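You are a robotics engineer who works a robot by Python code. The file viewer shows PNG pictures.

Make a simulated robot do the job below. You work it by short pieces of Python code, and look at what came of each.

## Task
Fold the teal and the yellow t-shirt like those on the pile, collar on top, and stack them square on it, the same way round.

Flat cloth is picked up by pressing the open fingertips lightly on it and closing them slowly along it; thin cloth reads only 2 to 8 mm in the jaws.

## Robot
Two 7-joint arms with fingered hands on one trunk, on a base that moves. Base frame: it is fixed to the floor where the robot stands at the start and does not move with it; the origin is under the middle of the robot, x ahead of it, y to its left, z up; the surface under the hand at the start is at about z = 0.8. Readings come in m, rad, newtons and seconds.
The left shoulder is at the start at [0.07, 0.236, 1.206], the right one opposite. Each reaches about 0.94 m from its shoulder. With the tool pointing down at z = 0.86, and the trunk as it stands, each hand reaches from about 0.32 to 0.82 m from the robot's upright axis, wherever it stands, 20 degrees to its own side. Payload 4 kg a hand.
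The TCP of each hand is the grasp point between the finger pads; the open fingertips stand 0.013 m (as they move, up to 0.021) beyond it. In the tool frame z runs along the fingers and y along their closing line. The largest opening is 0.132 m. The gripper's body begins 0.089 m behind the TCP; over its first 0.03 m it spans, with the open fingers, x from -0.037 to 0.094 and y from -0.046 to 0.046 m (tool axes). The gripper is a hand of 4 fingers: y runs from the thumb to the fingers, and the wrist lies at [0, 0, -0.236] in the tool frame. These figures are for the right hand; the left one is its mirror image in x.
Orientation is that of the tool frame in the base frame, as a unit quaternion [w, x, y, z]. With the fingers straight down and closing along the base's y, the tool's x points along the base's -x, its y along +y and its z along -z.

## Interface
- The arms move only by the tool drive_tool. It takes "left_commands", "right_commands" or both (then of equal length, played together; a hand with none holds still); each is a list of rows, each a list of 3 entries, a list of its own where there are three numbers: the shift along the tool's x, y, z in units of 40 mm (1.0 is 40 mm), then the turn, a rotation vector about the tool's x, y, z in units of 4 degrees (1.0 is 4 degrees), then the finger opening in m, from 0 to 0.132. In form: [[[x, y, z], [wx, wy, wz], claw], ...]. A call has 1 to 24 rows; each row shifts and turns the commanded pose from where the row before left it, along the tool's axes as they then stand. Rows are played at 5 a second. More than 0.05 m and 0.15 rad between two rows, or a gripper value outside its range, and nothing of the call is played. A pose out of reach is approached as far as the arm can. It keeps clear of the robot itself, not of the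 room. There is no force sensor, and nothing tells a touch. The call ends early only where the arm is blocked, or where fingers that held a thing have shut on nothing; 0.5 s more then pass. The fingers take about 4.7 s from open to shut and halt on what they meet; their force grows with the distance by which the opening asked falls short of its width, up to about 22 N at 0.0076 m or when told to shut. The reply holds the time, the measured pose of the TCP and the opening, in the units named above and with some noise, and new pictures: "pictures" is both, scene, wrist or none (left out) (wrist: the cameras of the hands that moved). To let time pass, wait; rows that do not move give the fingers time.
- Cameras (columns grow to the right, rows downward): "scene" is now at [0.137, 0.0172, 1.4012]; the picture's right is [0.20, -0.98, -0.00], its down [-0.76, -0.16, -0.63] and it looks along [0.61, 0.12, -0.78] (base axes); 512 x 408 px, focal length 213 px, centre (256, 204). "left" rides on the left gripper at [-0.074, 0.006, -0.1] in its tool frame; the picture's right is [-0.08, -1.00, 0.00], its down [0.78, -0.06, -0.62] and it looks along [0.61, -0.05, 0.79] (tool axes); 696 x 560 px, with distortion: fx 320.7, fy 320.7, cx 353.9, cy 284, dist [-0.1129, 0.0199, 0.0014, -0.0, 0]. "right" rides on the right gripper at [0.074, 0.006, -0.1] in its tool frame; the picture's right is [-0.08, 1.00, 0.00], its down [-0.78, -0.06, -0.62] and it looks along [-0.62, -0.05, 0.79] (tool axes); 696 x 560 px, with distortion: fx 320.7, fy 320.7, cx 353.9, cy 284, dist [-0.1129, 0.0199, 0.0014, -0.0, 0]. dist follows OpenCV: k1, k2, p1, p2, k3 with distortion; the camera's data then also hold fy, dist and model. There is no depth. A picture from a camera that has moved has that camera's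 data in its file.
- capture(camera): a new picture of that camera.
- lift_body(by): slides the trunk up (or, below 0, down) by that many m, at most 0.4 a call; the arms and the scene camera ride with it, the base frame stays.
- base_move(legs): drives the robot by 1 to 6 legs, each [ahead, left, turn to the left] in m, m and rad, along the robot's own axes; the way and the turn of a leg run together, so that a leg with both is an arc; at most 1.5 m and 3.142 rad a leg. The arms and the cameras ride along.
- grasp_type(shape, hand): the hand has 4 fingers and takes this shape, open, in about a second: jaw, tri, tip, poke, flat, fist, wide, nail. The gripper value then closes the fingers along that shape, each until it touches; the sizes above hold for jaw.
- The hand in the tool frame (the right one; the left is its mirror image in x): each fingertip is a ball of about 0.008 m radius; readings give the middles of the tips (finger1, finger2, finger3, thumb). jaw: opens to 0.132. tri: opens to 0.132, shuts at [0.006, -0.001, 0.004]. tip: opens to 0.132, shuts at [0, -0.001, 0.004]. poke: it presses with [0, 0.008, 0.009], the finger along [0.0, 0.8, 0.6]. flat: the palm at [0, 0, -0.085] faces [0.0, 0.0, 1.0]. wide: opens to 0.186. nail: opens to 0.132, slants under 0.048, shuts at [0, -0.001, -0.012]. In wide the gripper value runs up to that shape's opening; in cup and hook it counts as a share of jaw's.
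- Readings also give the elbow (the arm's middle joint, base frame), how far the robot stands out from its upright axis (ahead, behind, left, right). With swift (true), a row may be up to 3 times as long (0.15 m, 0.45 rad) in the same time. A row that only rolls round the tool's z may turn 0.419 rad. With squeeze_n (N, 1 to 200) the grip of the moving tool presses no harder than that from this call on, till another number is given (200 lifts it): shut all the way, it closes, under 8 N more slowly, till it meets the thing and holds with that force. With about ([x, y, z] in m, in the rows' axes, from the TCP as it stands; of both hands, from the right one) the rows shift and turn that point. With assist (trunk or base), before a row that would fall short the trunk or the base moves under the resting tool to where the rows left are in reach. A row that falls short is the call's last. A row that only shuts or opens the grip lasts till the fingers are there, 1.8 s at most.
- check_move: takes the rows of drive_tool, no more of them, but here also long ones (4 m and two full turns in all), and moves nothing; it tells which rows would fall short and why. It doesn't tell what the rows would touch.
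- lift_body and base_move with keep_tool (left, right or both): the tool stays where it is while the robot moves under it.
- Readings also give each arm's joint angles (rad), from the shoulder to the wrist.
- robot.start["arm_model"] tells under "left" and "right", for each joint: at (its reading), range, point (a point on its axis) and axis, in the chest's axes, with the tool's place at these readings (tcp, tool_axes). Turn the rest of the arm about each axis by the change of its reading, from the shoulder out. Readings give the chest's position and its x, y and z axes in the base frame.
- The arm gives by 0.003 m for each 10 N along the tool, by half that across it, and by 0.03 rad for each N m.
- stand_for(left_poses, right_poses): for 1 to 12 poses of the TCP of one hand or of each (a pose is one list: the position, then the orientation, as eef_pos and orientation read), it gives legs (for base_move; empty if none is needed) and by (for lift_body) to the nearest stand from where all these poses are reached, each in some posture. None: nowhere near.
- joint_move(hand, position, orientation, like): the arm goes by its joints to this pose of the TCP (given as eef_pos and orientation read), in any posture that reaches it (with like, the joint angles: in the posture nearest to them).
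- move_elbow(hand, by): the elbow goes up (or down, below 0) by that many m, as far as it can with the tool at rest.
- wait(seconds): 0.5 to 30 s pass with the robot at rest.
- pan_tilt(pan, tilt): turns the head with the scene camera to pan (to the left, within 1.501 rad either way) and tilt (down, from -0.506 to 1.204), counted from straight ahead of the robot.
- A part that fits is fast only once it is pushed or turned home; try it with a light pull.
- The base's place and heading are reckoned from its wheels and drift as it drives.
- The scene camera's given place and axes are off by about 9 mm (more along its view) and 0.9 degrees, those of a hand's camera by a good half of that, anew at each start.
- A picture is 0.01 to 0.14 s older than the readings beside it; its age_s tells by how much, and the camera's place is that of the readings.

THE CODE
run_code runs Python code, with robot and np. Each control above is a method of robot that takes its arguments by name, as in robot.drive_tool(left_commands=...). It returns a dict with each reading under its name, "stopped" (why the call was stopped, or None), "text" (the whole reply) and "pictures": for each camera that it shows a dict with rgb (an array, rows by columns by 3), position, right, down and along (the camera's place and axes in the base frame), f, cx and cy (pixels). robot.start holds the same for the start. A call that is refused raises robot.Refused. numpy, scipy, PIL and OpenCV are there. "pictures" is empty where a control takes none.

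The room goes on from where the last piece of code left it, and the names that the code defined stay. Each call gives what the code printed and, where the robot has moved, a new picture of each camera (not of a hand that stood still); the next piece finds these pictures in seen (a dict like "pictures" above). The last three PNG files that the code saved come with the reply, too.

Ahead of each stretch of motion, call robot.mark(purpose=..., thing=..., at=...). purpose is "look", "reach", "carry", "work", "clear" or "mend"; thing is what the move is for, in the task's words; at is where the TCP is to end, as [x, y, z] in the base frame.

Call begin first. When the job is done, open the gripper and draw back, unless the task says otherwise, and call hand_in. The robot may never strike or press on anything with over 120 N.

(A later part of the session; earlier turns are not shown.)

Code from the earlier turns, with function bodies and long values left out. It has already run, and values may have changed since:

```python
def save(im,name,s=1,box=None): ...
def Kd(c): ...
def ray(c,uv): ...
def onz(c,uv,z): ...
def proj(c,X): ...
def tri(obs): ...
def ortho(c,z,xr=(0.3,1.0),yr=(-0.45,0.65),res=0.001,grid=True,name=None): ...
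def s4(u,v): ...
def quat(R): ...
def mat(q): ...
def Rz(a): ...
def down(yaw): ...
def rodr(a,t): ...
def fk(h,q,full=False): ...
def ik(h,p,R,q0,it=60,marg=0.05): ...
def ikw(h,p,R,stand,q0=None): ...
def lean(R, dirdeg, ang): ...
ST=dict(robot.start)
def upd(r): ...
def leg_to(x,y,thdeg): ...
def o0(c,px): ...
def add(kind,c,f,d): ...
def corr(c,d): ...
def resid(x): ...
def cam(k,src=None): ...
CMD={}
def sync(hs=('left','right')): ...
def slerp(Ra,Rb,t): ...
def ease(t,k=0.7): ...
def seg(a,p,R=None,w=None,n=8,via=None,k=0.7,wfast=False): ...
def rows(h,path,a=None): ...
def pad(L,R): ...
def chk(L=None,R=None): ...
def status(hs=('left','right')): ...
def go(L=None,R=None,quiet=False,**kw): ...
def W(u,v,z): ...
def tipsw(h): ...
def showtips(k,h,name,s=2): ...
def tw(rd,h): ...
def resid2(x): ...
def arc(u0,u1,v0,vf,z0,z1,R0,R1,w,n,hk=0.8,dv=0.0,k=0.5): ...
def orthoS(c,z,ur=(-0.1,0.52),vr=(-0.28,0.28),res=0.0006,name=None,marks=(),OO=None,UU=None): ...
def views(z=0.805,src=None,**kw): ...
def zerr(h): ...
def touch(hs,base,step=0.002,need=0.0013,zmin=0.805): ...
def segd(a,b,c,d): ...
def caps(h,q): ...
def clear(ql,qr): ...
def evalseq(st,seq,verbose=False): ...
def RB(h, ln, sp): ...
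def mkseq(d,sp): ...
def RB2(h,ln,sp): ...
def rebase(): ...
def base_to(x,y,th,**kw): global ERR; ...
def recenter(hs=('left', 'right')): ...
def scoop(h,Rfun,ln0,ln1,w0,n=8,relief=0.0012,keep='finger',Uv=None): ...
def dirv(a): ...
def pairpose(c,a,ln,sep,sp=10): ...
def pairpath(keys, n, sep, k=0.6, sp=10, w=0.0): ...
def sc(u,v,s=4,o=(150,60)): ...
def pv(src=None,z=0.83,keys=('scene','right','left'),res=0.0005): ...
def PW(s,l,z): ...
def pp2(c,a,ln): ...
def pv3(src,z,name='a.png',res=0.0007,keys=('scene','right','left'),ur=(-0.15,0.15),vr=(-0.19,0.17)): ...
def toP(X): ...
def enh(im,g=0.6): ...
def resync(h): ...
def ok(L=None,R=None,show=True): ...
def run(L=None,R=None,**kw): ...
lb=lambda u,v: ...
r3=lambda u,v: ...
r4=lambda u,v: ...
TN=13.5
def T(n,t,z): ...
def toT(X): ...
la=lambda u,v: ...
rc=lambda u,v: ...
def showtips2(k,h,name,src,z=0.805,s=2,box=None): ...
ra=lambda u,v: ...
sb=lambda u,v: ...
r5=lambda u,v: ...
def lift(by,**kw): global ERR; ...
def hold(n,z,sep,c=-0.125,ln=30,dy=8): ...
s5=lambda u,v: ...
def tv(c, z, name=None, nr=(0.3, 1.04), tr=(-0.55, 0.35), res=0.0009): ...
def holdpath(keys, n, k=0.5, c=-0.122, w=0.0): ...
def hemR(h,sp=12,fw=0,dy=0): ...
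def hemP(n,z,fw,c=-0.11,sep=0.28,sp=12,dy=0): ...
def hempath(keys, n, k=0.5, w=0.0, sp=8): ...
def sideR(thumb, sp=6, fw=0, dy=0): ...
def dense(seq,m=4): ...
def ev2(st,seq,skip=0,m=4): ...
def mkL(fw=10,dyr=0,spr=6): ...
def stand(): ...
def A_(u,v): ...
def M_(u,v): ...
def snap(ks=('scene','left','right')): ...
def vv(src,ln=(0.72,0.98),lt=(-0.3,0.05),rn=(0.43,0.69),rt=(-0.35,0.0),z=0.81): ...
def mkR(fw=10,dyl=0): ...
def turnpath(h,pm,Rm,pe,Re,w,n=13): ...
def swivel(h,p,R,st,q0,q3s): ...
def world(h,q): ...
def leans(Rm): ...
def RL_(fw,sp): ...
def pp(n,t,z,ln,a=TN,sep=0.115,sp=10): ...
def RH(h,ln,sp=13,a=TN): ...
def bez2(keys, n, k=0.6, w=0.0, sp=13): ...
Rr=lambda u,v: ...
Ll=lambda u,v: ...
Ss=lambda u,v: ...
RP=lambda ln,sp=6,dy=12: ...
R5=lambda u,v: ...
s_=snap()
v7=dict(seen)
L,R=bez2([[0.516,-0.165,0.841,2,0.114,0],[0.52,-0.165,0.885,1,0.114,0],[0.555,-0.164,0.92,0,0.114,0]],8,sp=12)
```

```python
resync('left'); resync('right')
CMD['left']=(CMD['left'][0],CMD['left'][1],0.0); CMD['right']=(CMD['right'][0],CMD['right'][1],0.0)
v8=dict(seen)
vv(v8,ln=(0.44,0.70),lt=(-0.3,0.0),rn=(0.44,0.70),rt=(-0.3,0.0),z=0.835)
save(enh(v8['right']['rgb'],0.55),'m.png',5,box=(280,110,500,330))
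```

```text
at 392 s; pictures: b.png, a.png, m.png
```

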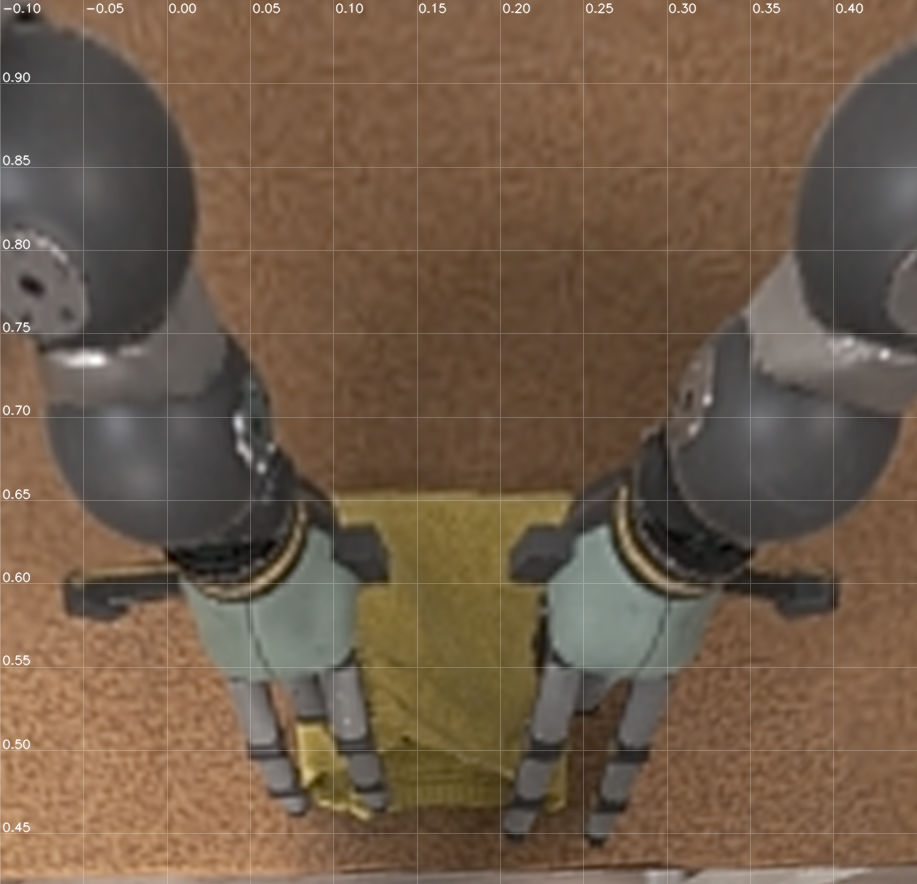

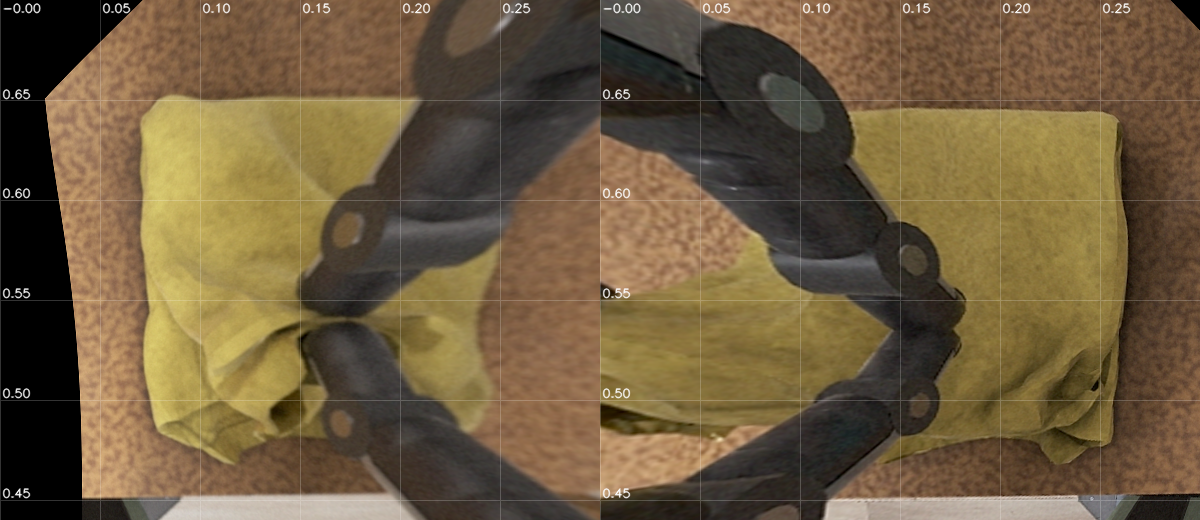

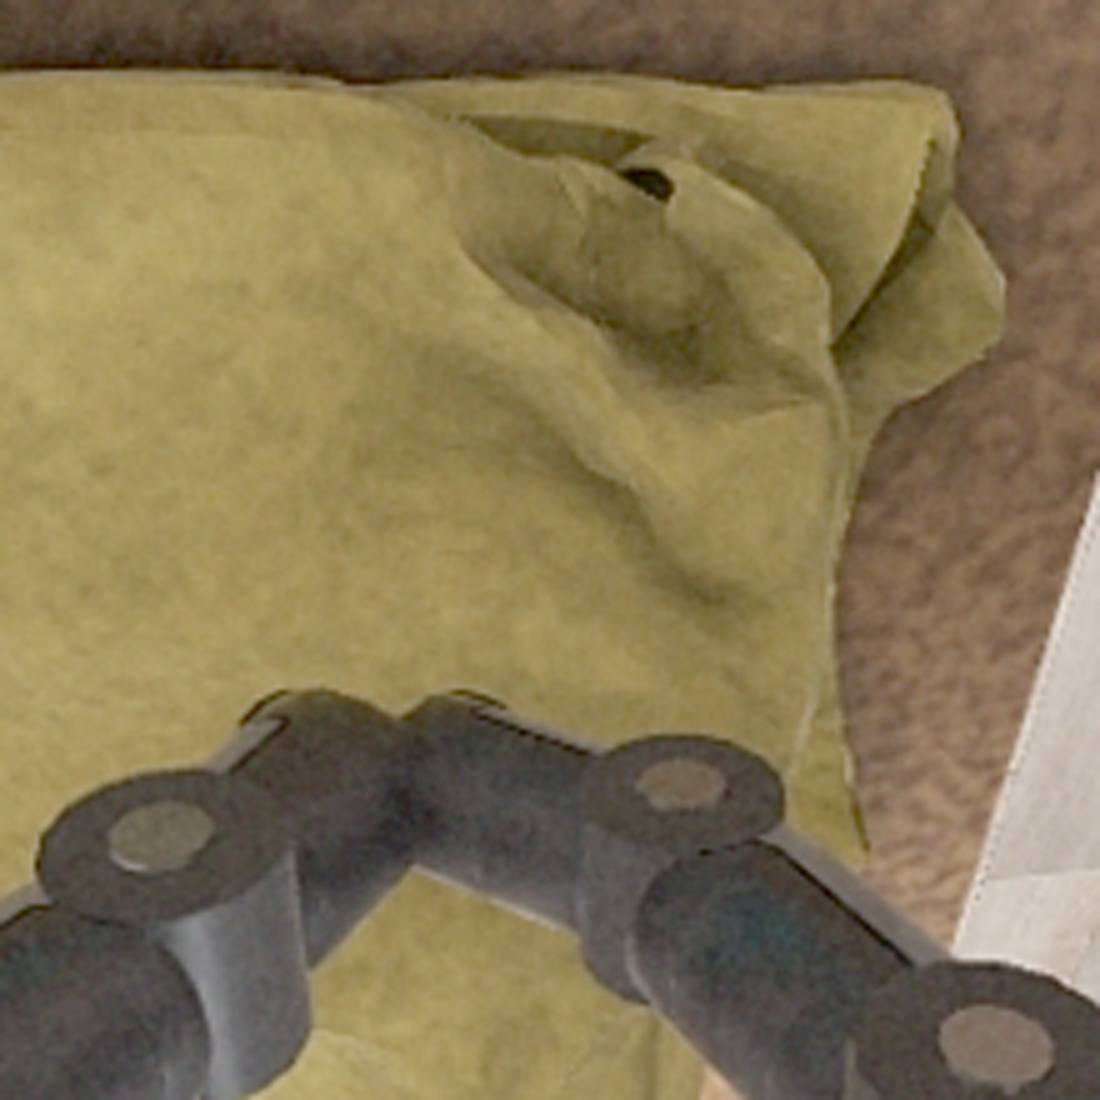

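```python
robot.mark(purpose="mend",thing="yellow t-shirt hem",at=T(0.505,-0.21,0.836).tolist())
R=seg('right',T(0.495,-0.211,0.870),RH('right',-8,12),w=0.034,n=7,wfast=True)
R+=seg(R[-1],T(0.494,-0.211,0.8355),n=4)
R+=seg(R[-1],T(0.506,-0.211,0.835),RH('right',-6,12),w=0.0,n=8); R+=[R[-1]]*3
print(evalseq(stand(),[(CMD['left'][:2],r[:2]) for r in R[::4]]))
run(None,R)
```

```text
[(0, 0, 67), (0, 0, 66), (0, 0, 73), (0, 0, 75), (0, 0, 71), (0, 0, 70)]
right p [0.5413, -0.0874, 0.8357] err mm [ 0.  -0.4  0.7] rot [ 0.  -0.3 -0. ] w 0.0122 q [ 1.28  0.54 -2.09  2.21 -0.88 -0.68 -0.17]
    tips [[0.0229, 0.0772, 0.0047], [-0.0001, 0.0045, -0.0007], [-0.0226, 0.0781, 0.004], [-0.0003, -0.0133, 0.0019]]
at 396 s; pictures: scene, right
```

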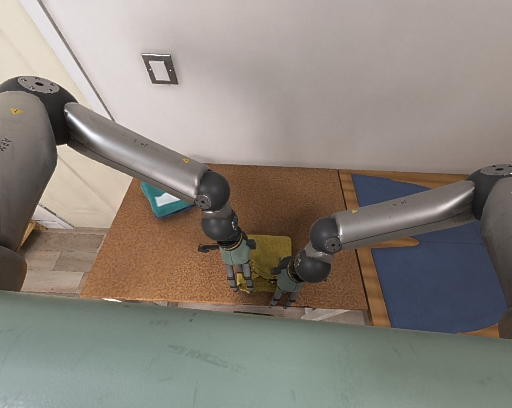

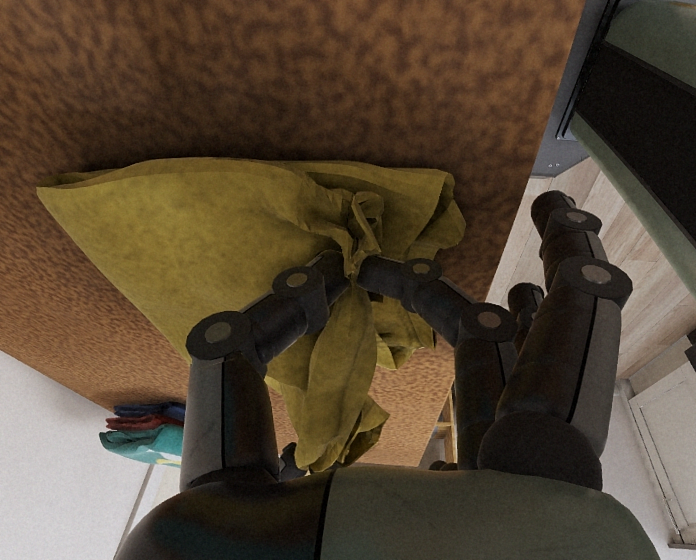

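```python
robot.mark(purpose="mend",thing="yellow t-shirt hem half",at=T(0.62,-0.105,0.94).tolist())
L=seg('left',T(0.615,-0.104,0.945),RH('left',0,12),n=12,via=[T(0.545,-0.108,0.915),T(0.57,-0.106,0.94)])
R=seg('right',T(0.615,-0.216,0.938),RH('right',0,12),n=12,via=[T(0.515,-0.212,0.885),T(0.56,-0.214,0.93)])
run(L,R)
s_=snap(); save(enh(s_['scene']['rgb'],0.75),'s.png',9,box=(215,200,315,305))
```

```text
left p [0.6223, 0.0431, 0.9456] err mm [0.  0.7 0.6] rot [ 0.1  0.2 -0. ] w 0.0095 q [ 1.65  0.48 -1.98  2.08 -1.   -0.12 -0.  ]
    tips [[-0.0226, 0.0781, 0.004], [0.0008, 0.0057, 0.0026], [0.0233, 0.0777, 0.0029], [-0.0003, -0.0113, 0.0014]]
right p [0.6488, -0.0663, 0.9378] err mm [ 0.4  0.2 -0.2] rot [-0.1  0.2  0.2] w 0.0122 q [ 1.55  0.58 -1.9   2.07 -1.07 -0.14 -0.17]
    tips [[0.0229, 0.0772, 0.0047], [0.0007, 0.0044, 0.0017], [-0.0226, 0.0781, 0.004], [-0.0003, -0.0133, 0.0019]]
at 400 s; pictures: scene, right, left, s.png
```

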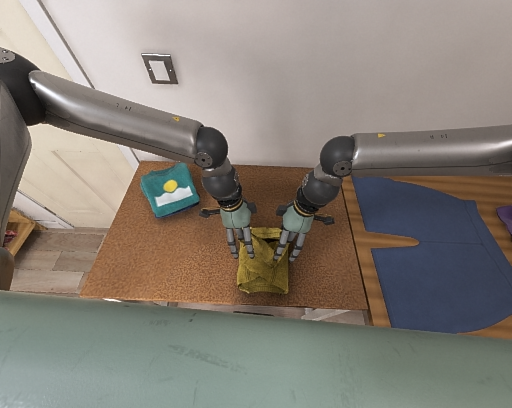

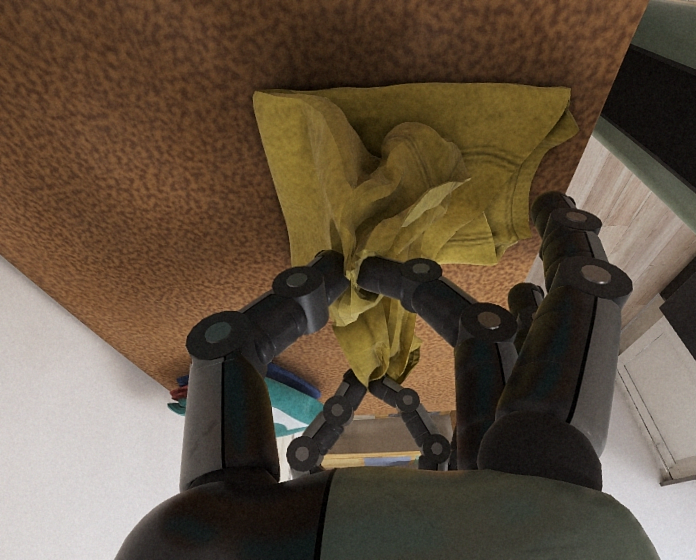

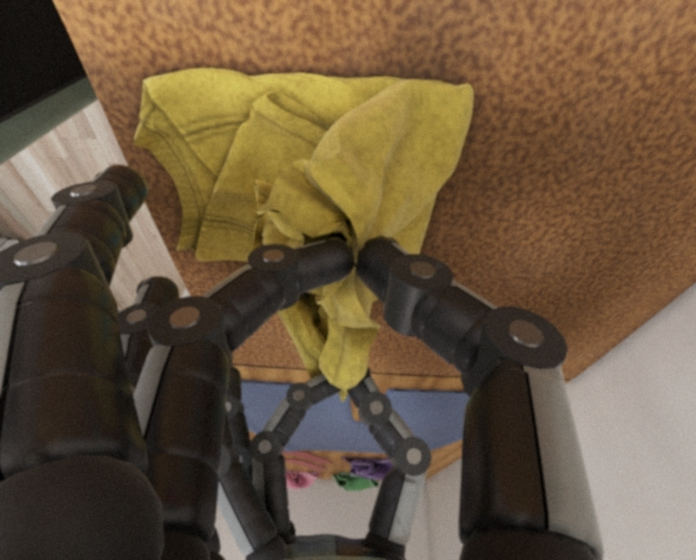

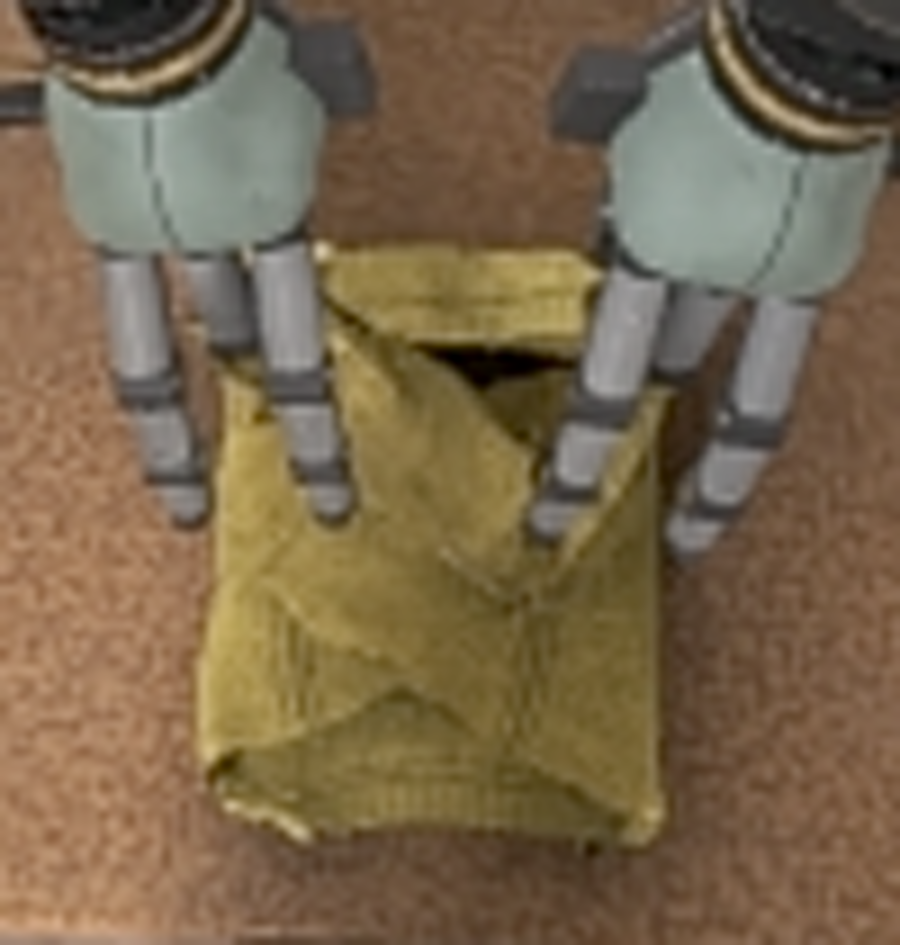

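```python
robot.mark(purpose="mend",thing="yellow t-shirt hem half",at=T(0.85,-0.095,0.84).tolist())
p=T(0.277,-0.128,0)
base_to(p[0],p[1],TN-2)
pl,pr=toT(CMD['left'][0]),toT(CMD['right'][0]); print(pl,pr)
L=seg('left',T(0.850,-0.093,0.842),RH('left',6,12),n=15,via=[T(0.75,-0.096,0.965),T(0.82,-0.094,0.90)])
R=seg('right',T(0.850,-0.209,0.837),RH('right',6,12),n=15,via=[T(0.75,-0.21,0.96),T(0.82,-0.21,0.895)])
run(L,R)
s_=snap(); vv(s_,ln=(0.66,0.94),lt=(-0.3,0.0),rn=(0.66,0.94),rt=(-0.3,0.0),z=0.815)
```

```text
[0.3007, -0.0626, 0.21] [0.3089, -0.0577, 1.3453]
[ 0.691 -0.097  0.944] [ 0.691 -0.209  0.938]
left p [0.8488, 0.1082, 0.8434] err mm [0.6 0.2 1.4] rot [ 0.2 -0.5 -0. ] w 0.0095 q [ 1.47  0.23 -2.09  1.21 -0.89  0.27 -0.48]
    tips [[-0.0223, 0.0784, 0.0036], [0.0008, 0.0057, 0.0026], [0.0233, 0.0777, 0.0029], [-0.0003, -0.0113, 0.0014]]
right p [0.8752, -0.0045, 0.8369] err mm [-0.1  0.3 -0.1] rot [-0.1  0.  -0. ] w 0.0122 q [ 1.4   0.25 -1.97  1.13 -1.    0.24 -0.66]
    tips [[0.0229, 0.0772, 0.0047], [0.0007, 0.0044, 0.0017], [-0.0226, 0.0781, 0.004], [-0.0003, -0.0133, 0.0019]]
at 405 s; pictures: scene, right, left, b.png, a.png
```

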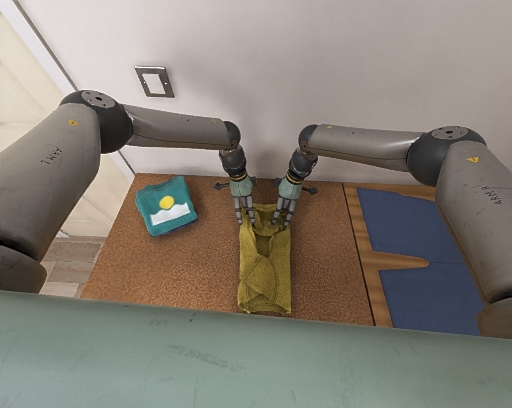

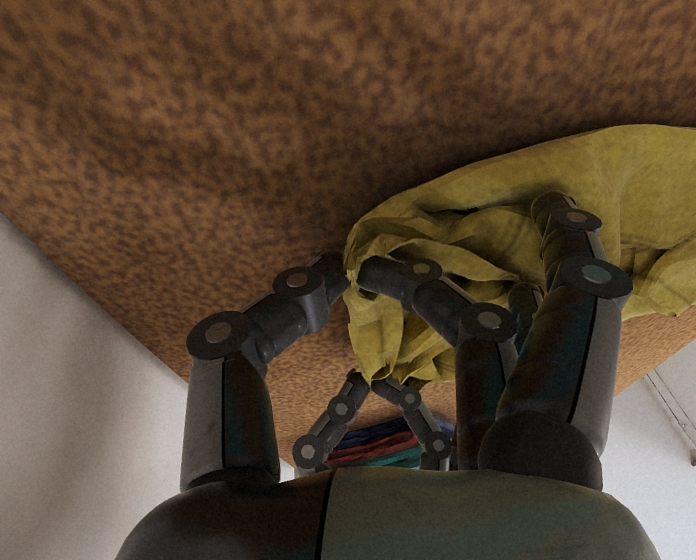

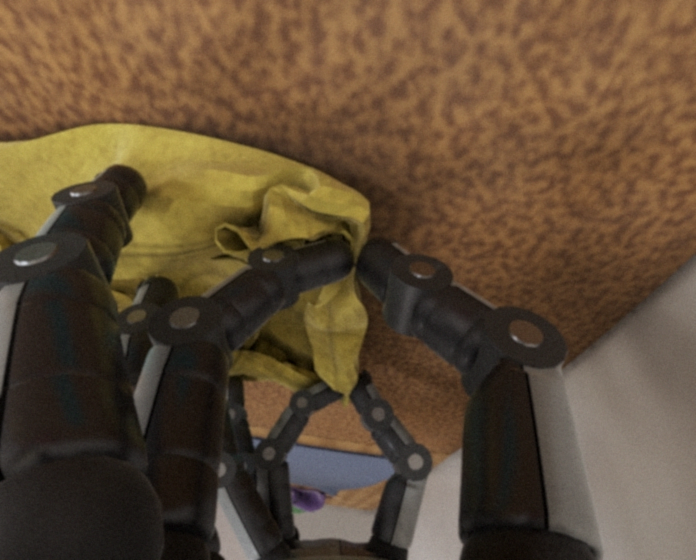

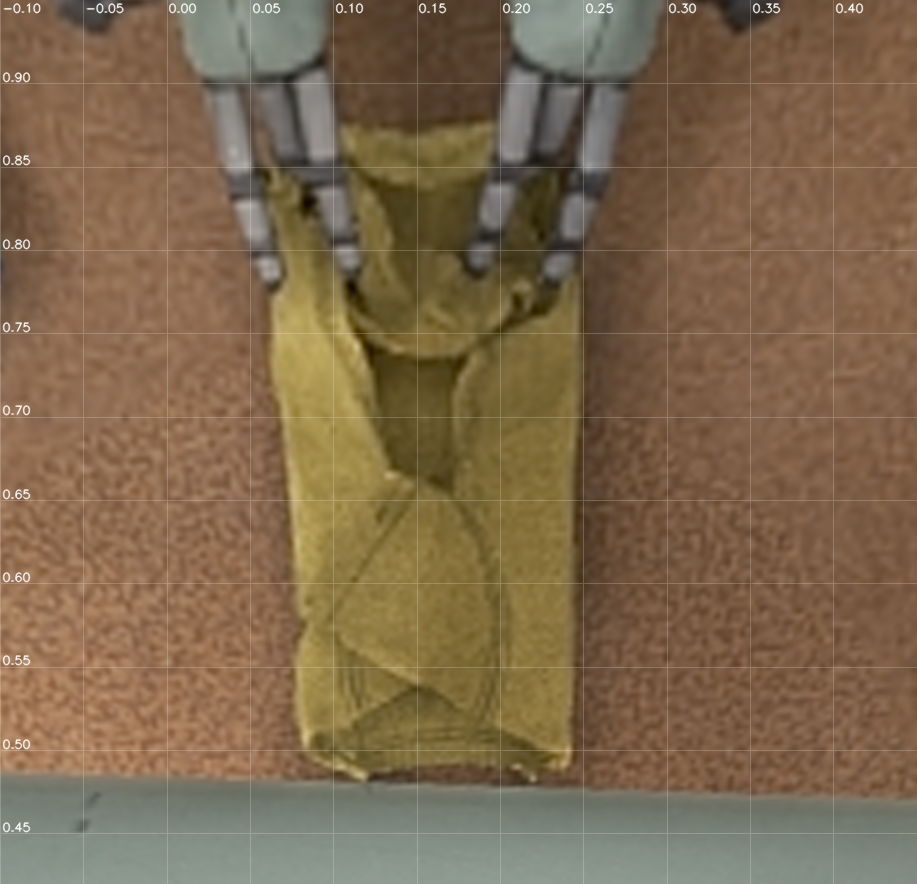

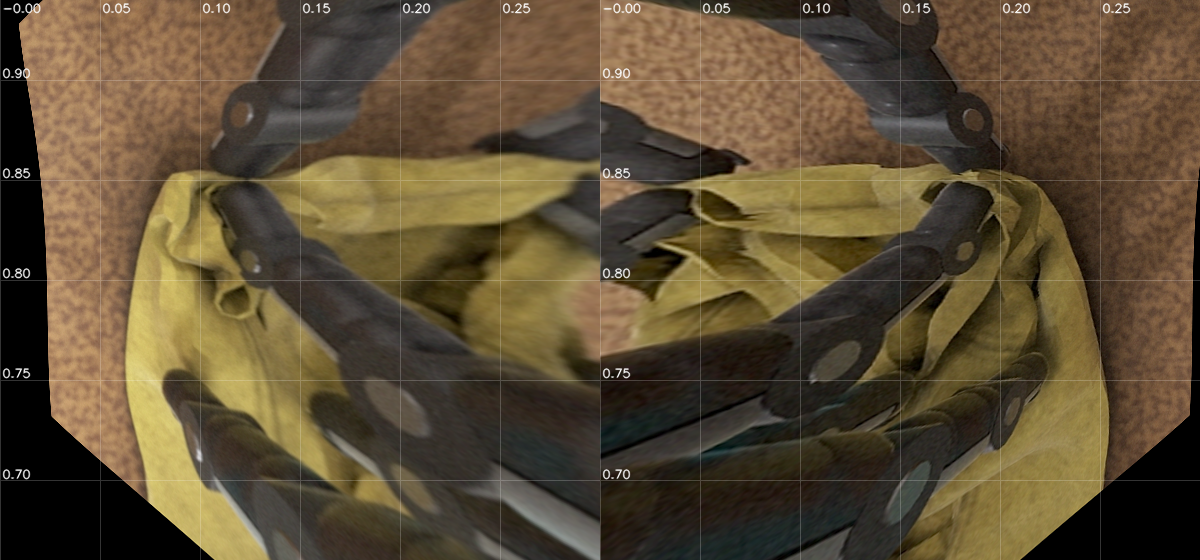

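```python
robot.mark(purpose="clear",thing="yellow t-shirt hem",at=T(0.90,-0.093,0.875).tolist())
L=seg('left',T(0.852,-0.093,0.832),RH('left',0,12),n=3); R=seg('right',T(0.852,-0.209,0.827),RH('right',0,12),n=3)
L+=seg(L[-1],T(0.860,-0.093,0.832),w=0.022,n=4,wfast=True); R+=seg(R[-1],T(0.860,-0.209,0.827),w=0.022,n=4,wfast=True)
L+=seg(L[-1],T(0.905,-0.090,0.875),RH('left',-2,12),n=9,via=[T(0.895,-0.092,0.831),T(0.912,-0.091,0.84)],k=0.4); R+=seg(R[-1],T(0.905,-0.212,0.87),RH('right',-2,12),n=9,via=[T(0.895,-0.21,0.826),T(0.912,-0.211,0.835)],k=0.4)
L+=seg(L[-1],T(0.83,-0.085,0.915),RH('left',0,12),n=7,via=[T(0.89,-0.088,0.91)],k=0.4); R+=seg(R[-1],T(0.81,-0.212,0.91),RH('right',0,12),n=7,via=[T(0.89,-0.212,0.905)],k=0.4)
run(L,R)
s_=snap(); v9=s_; vv(s_,ln=(0.66,0.96),lt=(-0.3,0.0),rn=(0.66,0.96),rt=(-0.3,0.0),z=0.82)
```

```text
left p [0.8266, 0.1115, 0.9173] err mm [-0.3  0.4  2.3] rot [ 0.1 -0.4 -0.1] w 0.0232 q [ 1.61  0.4  -2.02  1.57 -0.93  0.1  -0.36]
    tips [[-0.0233, 0.1023, -0.011], [0.0, 0.0189, 0.0049], [0.0224, 0.1011, -0.0108], [-0.0003, -0.0209, 0.0032]]
right p [0.8369, -0.0169, 0.9101] err mm [-0.2  0.2  0.1] rot [-0.  -0.3 -0.1] w 0.0209 q [ 1.52  0.45 -1.9   1.6  -1.03  0.03 -0.46]
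    tips [[0.0241, 0.1025, -0.012], [0.0005, 0.0186, 0.0057], [-0.0232, 0.1035, -0.0128], [0.0003, -0.0225, 0.0044]]
at 410 s; pictures: scene, right, left, b.png, a.png
```

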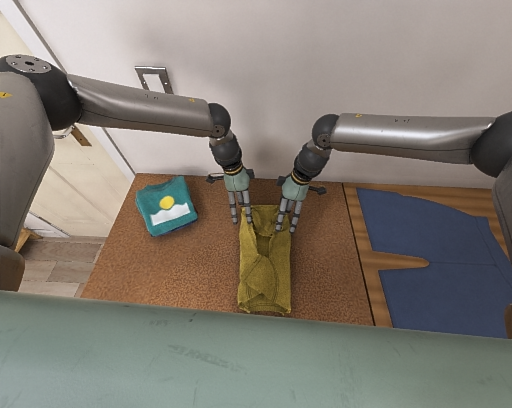

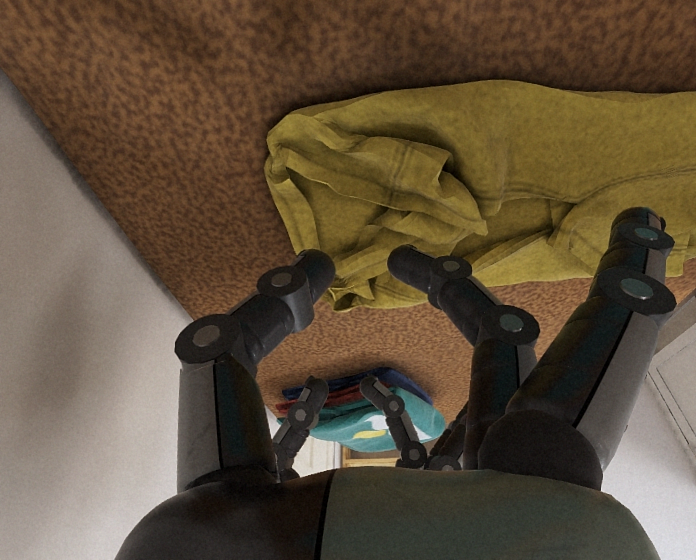

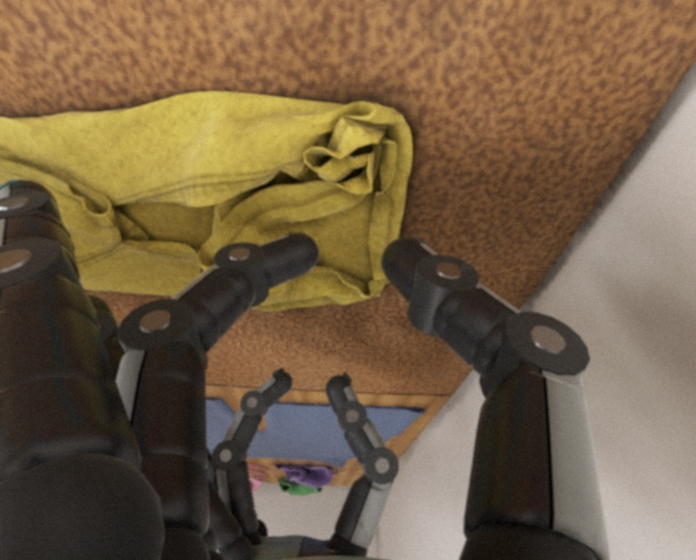

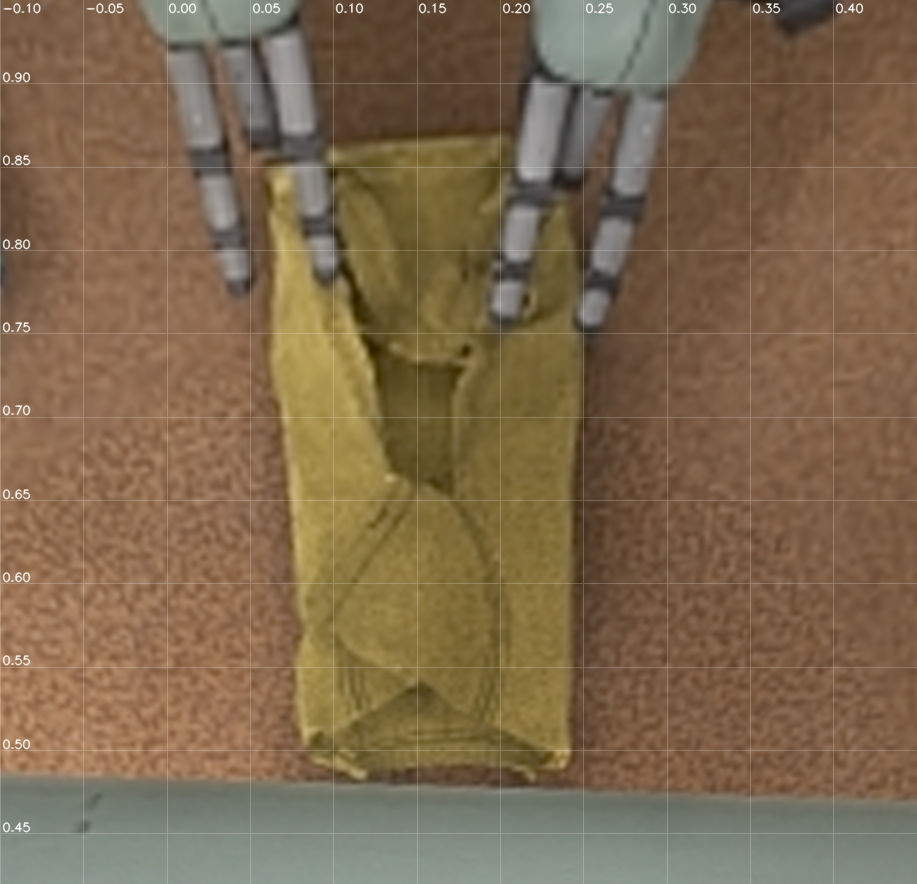

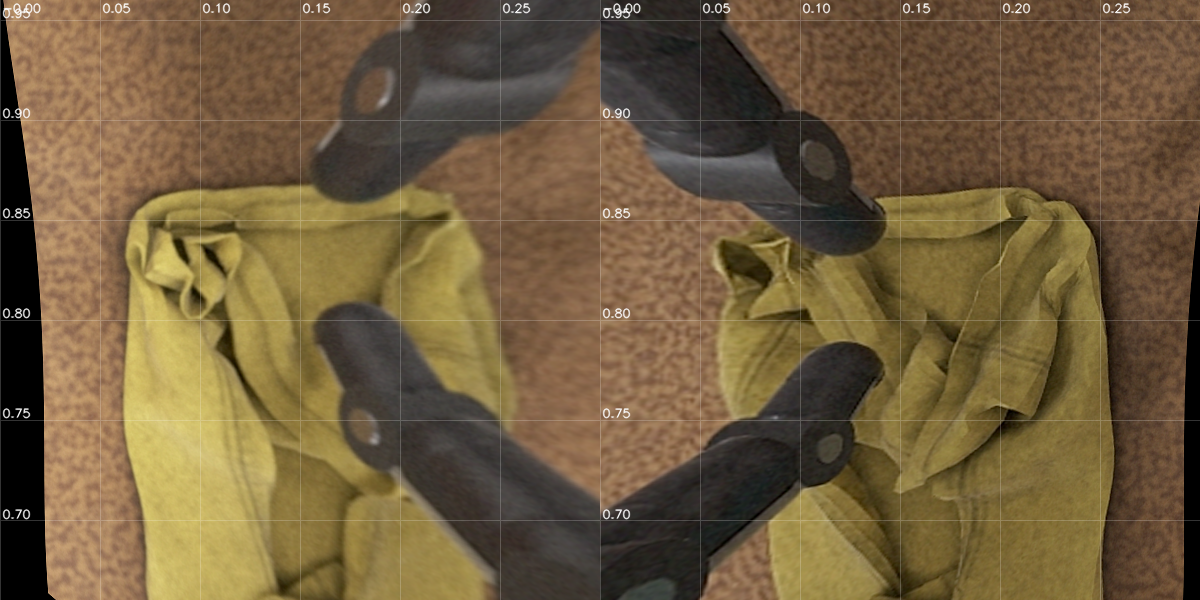

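```python
save(enh(v9['right']['rgb'],0.55),'a.png',4,box=(250,70,590,330)); save(enh(v9['left']['rgb'],0.95),'m.png',4,box=(100,80,430,330))
save(enh(v9['scene']['rgb'],0.7),'s.png',14,box=(230,195,300,270))
```

```text
at 410 s; pictures: a.png, m.png, s.png
```

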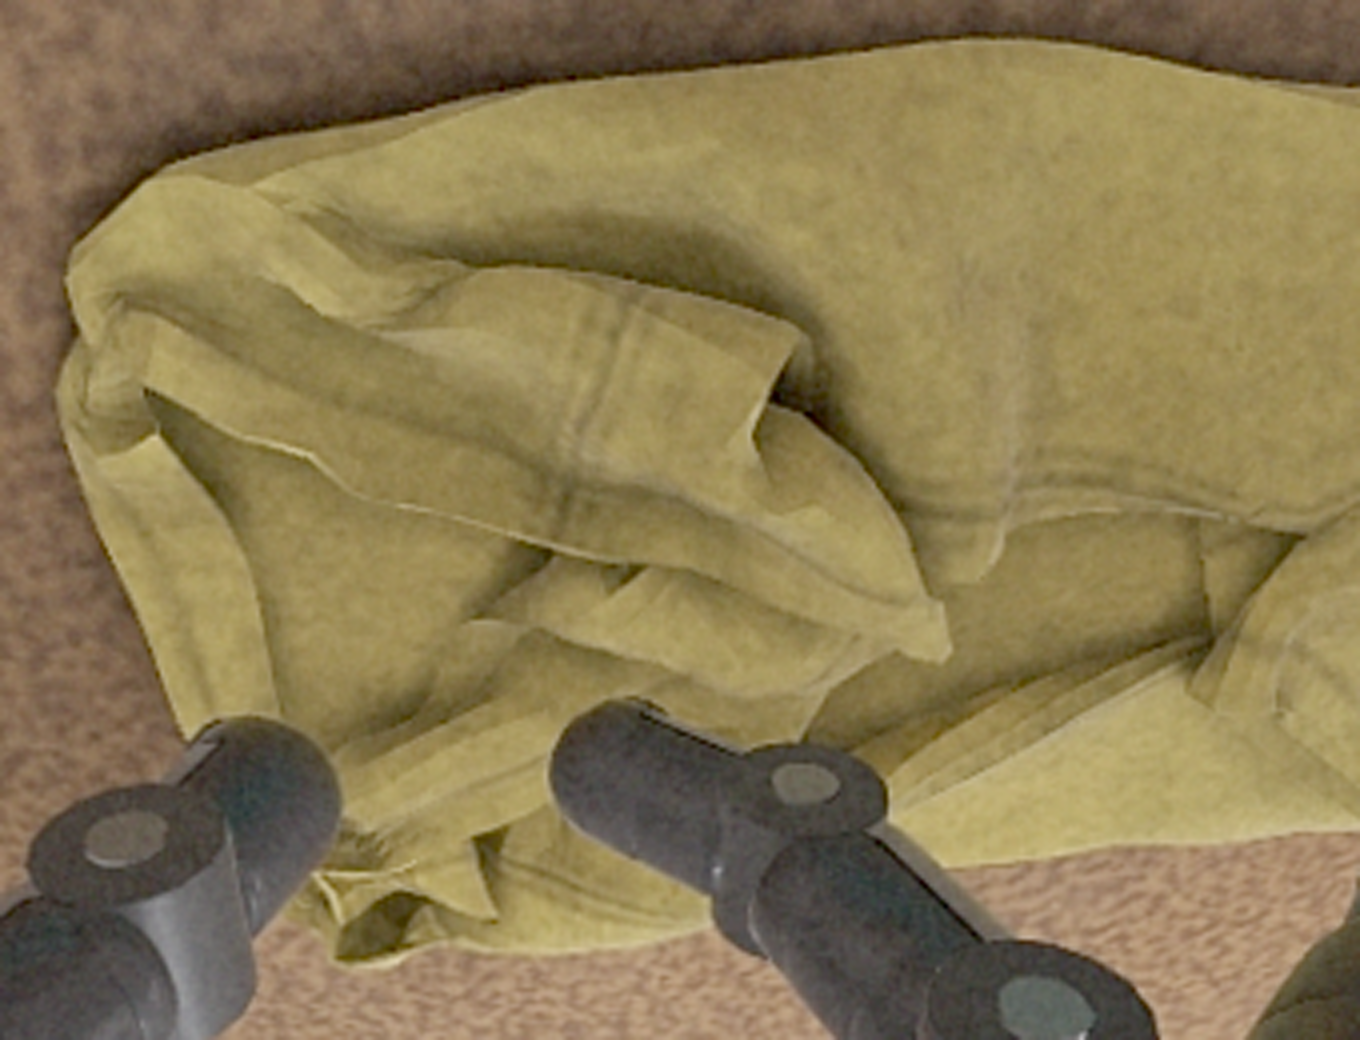

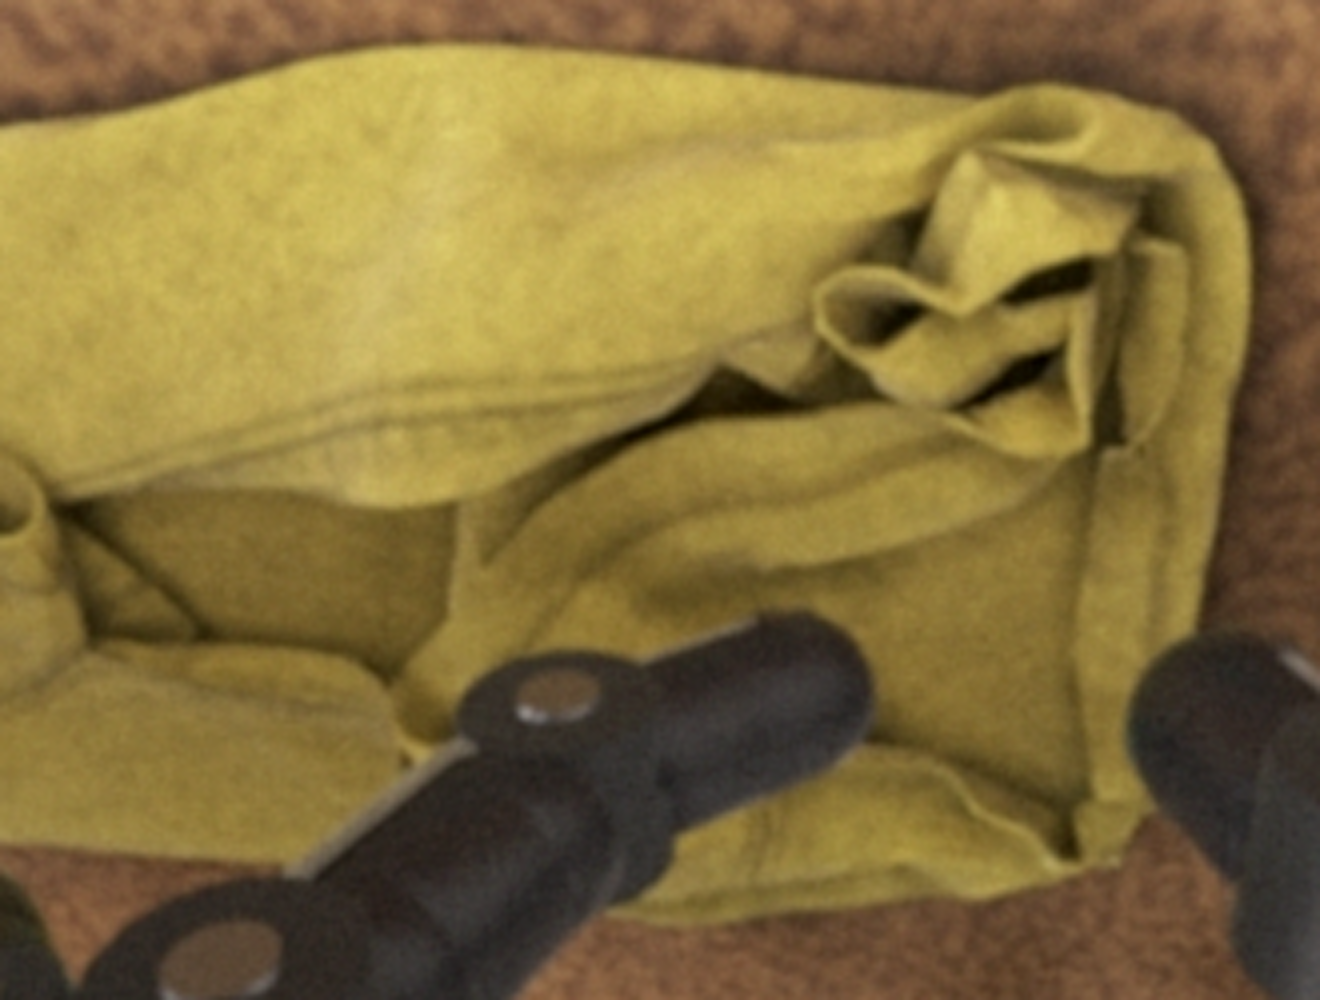

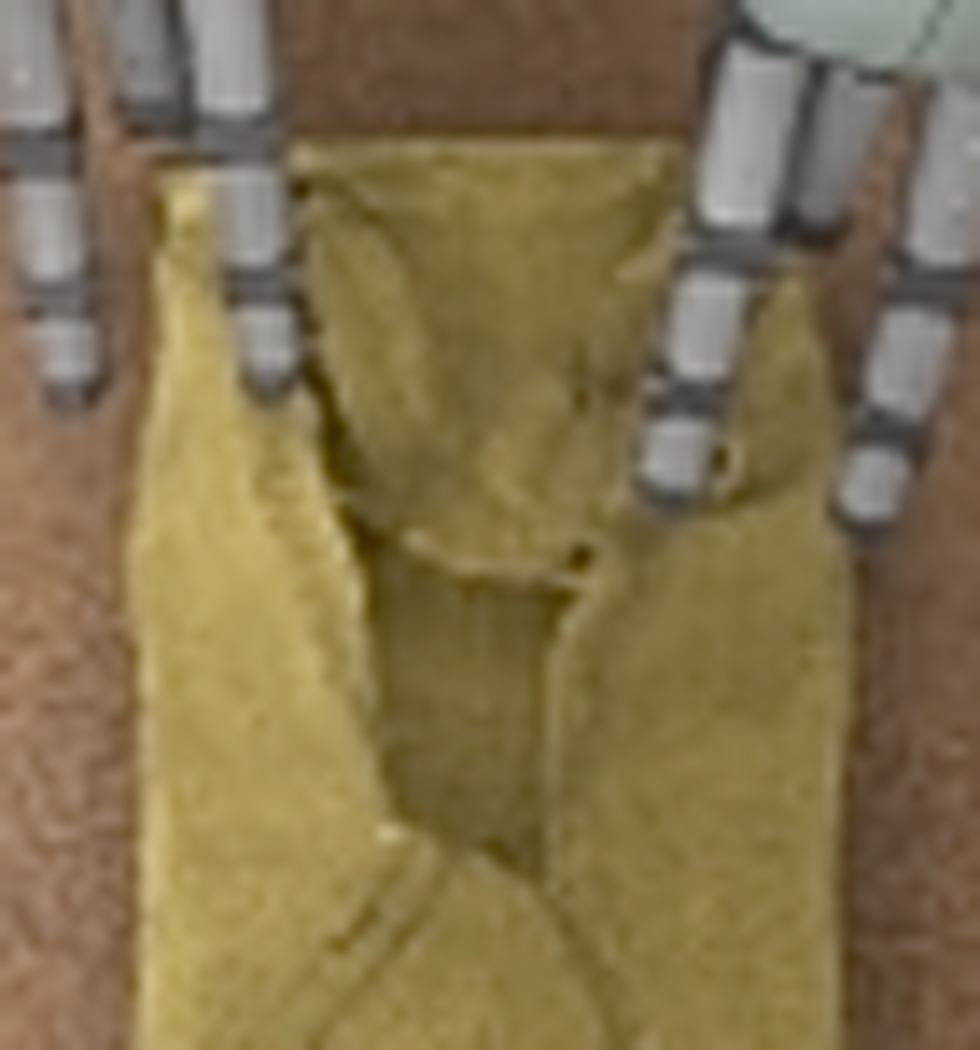

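```python
cl,cr,cs=cam('left',v9),cam('right',v9),cam('scene',v9)
Rr=lambda u,v:(250+u/4-0.4,70+v/4-0.4); Ll=lambda u,v:(100+u/4-0.4,80+v/4-0.4); Ss=lambda u,v:(230+u/14-0.46,195+v/14-0.46)
for nm,obs in [('V tip',[(cr,Rr(948,655)),(cl,Ll(392,685))]),('V tip s',[(cr,Rr(948,655)),(cs,Ss(572,588))]),('fold left',[(cr,Rr(820,700)),(cl,Ll(445,610))]),('loop',[(cr,Rr(495,915)),(cl,Ll(818,300))]),('peak',[(cr,Rr(345,962)),(cl,Ll(970,155))]),
  ('seam',[(cr,Rr(560,550)),(cl,Ll(775,812))]),('corner',[(cr,Rr(145,385)),(cl,Ll(1070,865))])]:
    X,e_=tri(obs); print(nm,toT(X).round(4),e_)
```

```text
V tip [ 0.724 -0.164  0.837] [array([-1.3, -0.5]), array([-1.3,  0.3])]
V tip s [ 0.724 -0.173  0.843] [array([ 4.4, -4.2]), array([-0.7, -0.9])]
fold left [ 0.739 -0.149  0.832] [array([3. , 0.9]), array([ 3.4, -0.6])]
loop [ 0.802 -0.09   0.831] [array([-0.6, -0. ]), array([-1. , -0.1])]
peak [ 0.83  -0.07   0.828] [array([ 7.6, -0.1]), array([13.4,  2.6])]
seam [ 0.791 -0.191  0.838] [array([-1.6, -0.1]), array([-1.3,  0. ])]
corner [ 0.851 -0.217  0.827] [array([-1.1,  0.2]), array([-0.8, -0.2])]
at 410 s; pictures: none, as the robot has not moved
```

```python
robot.mark(purpose="mend",thing="yellow t-shirt hem",at=T(0.73,-0.162,0.838).tolist())
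L=seg('left',T(0.809,-0.089,0.8365),RH('left',0,17),w=0.024,n=12,via=[T(0.812,-0.083,0.88)]); R=seg('right',T(0.731,-0.163,0.837),RH('right',0,17),w=0.026,n=12,via=[T(0.735,-0.175,0.90)])
print(evalseq(stand(),[(l[:2],r[:2]) for l,r in list(zip(L,R))[::2]+[(L[-1],R[-1])]]))
run(L,R)
s_=snap(); save(enh(s_['right']['rgb'],0.55),'a.png',4,box=(220,140,500,380)); save(enh(s_['left']['rgb'],0.9),'m.png',4,box=(220,140,500,380))
```

```text
[(0, 0, 78), (0, 0, 74), (0, 0, 71), (0, 0, 68), (0, 0, 66), (0, 0, 64), (0, 0, 64)]
left p [0.8073, 0.1033, 0.8379] err mm [-0.1  1.   1.4] rot [ 0.1  0.  -0.2] w 0.0232 q [ 1.45  0.41 -2.07  1.52 -0.75  0.04 -0.44]
    tips [[-0.0233, 0.1023, -0.011], [0.0, 0.0189, 0.0049], [0.0224, 0.1011, -0.0108], [-0.0003, -0.0209, 0.0032]]
right p [0.7487, 0.0126, 0.8368] err mm [-0.2  0.4 -0.2] rot [ 0.1  0.1 -0.1] w 0.0243 q [ 1.34  0.45 -1.94  1.72 -0.85 -0.17 -0.41]
    tips [[0.0241, 0.1025, -0.012], [-0.0004, 0.021, 0.0052], [-0.0232, 0.1035, -0.0128], [-0.0005, -0.0215, 0.0036]]
at 414 s; pictures: scene, right, left, a.png, m.png
```

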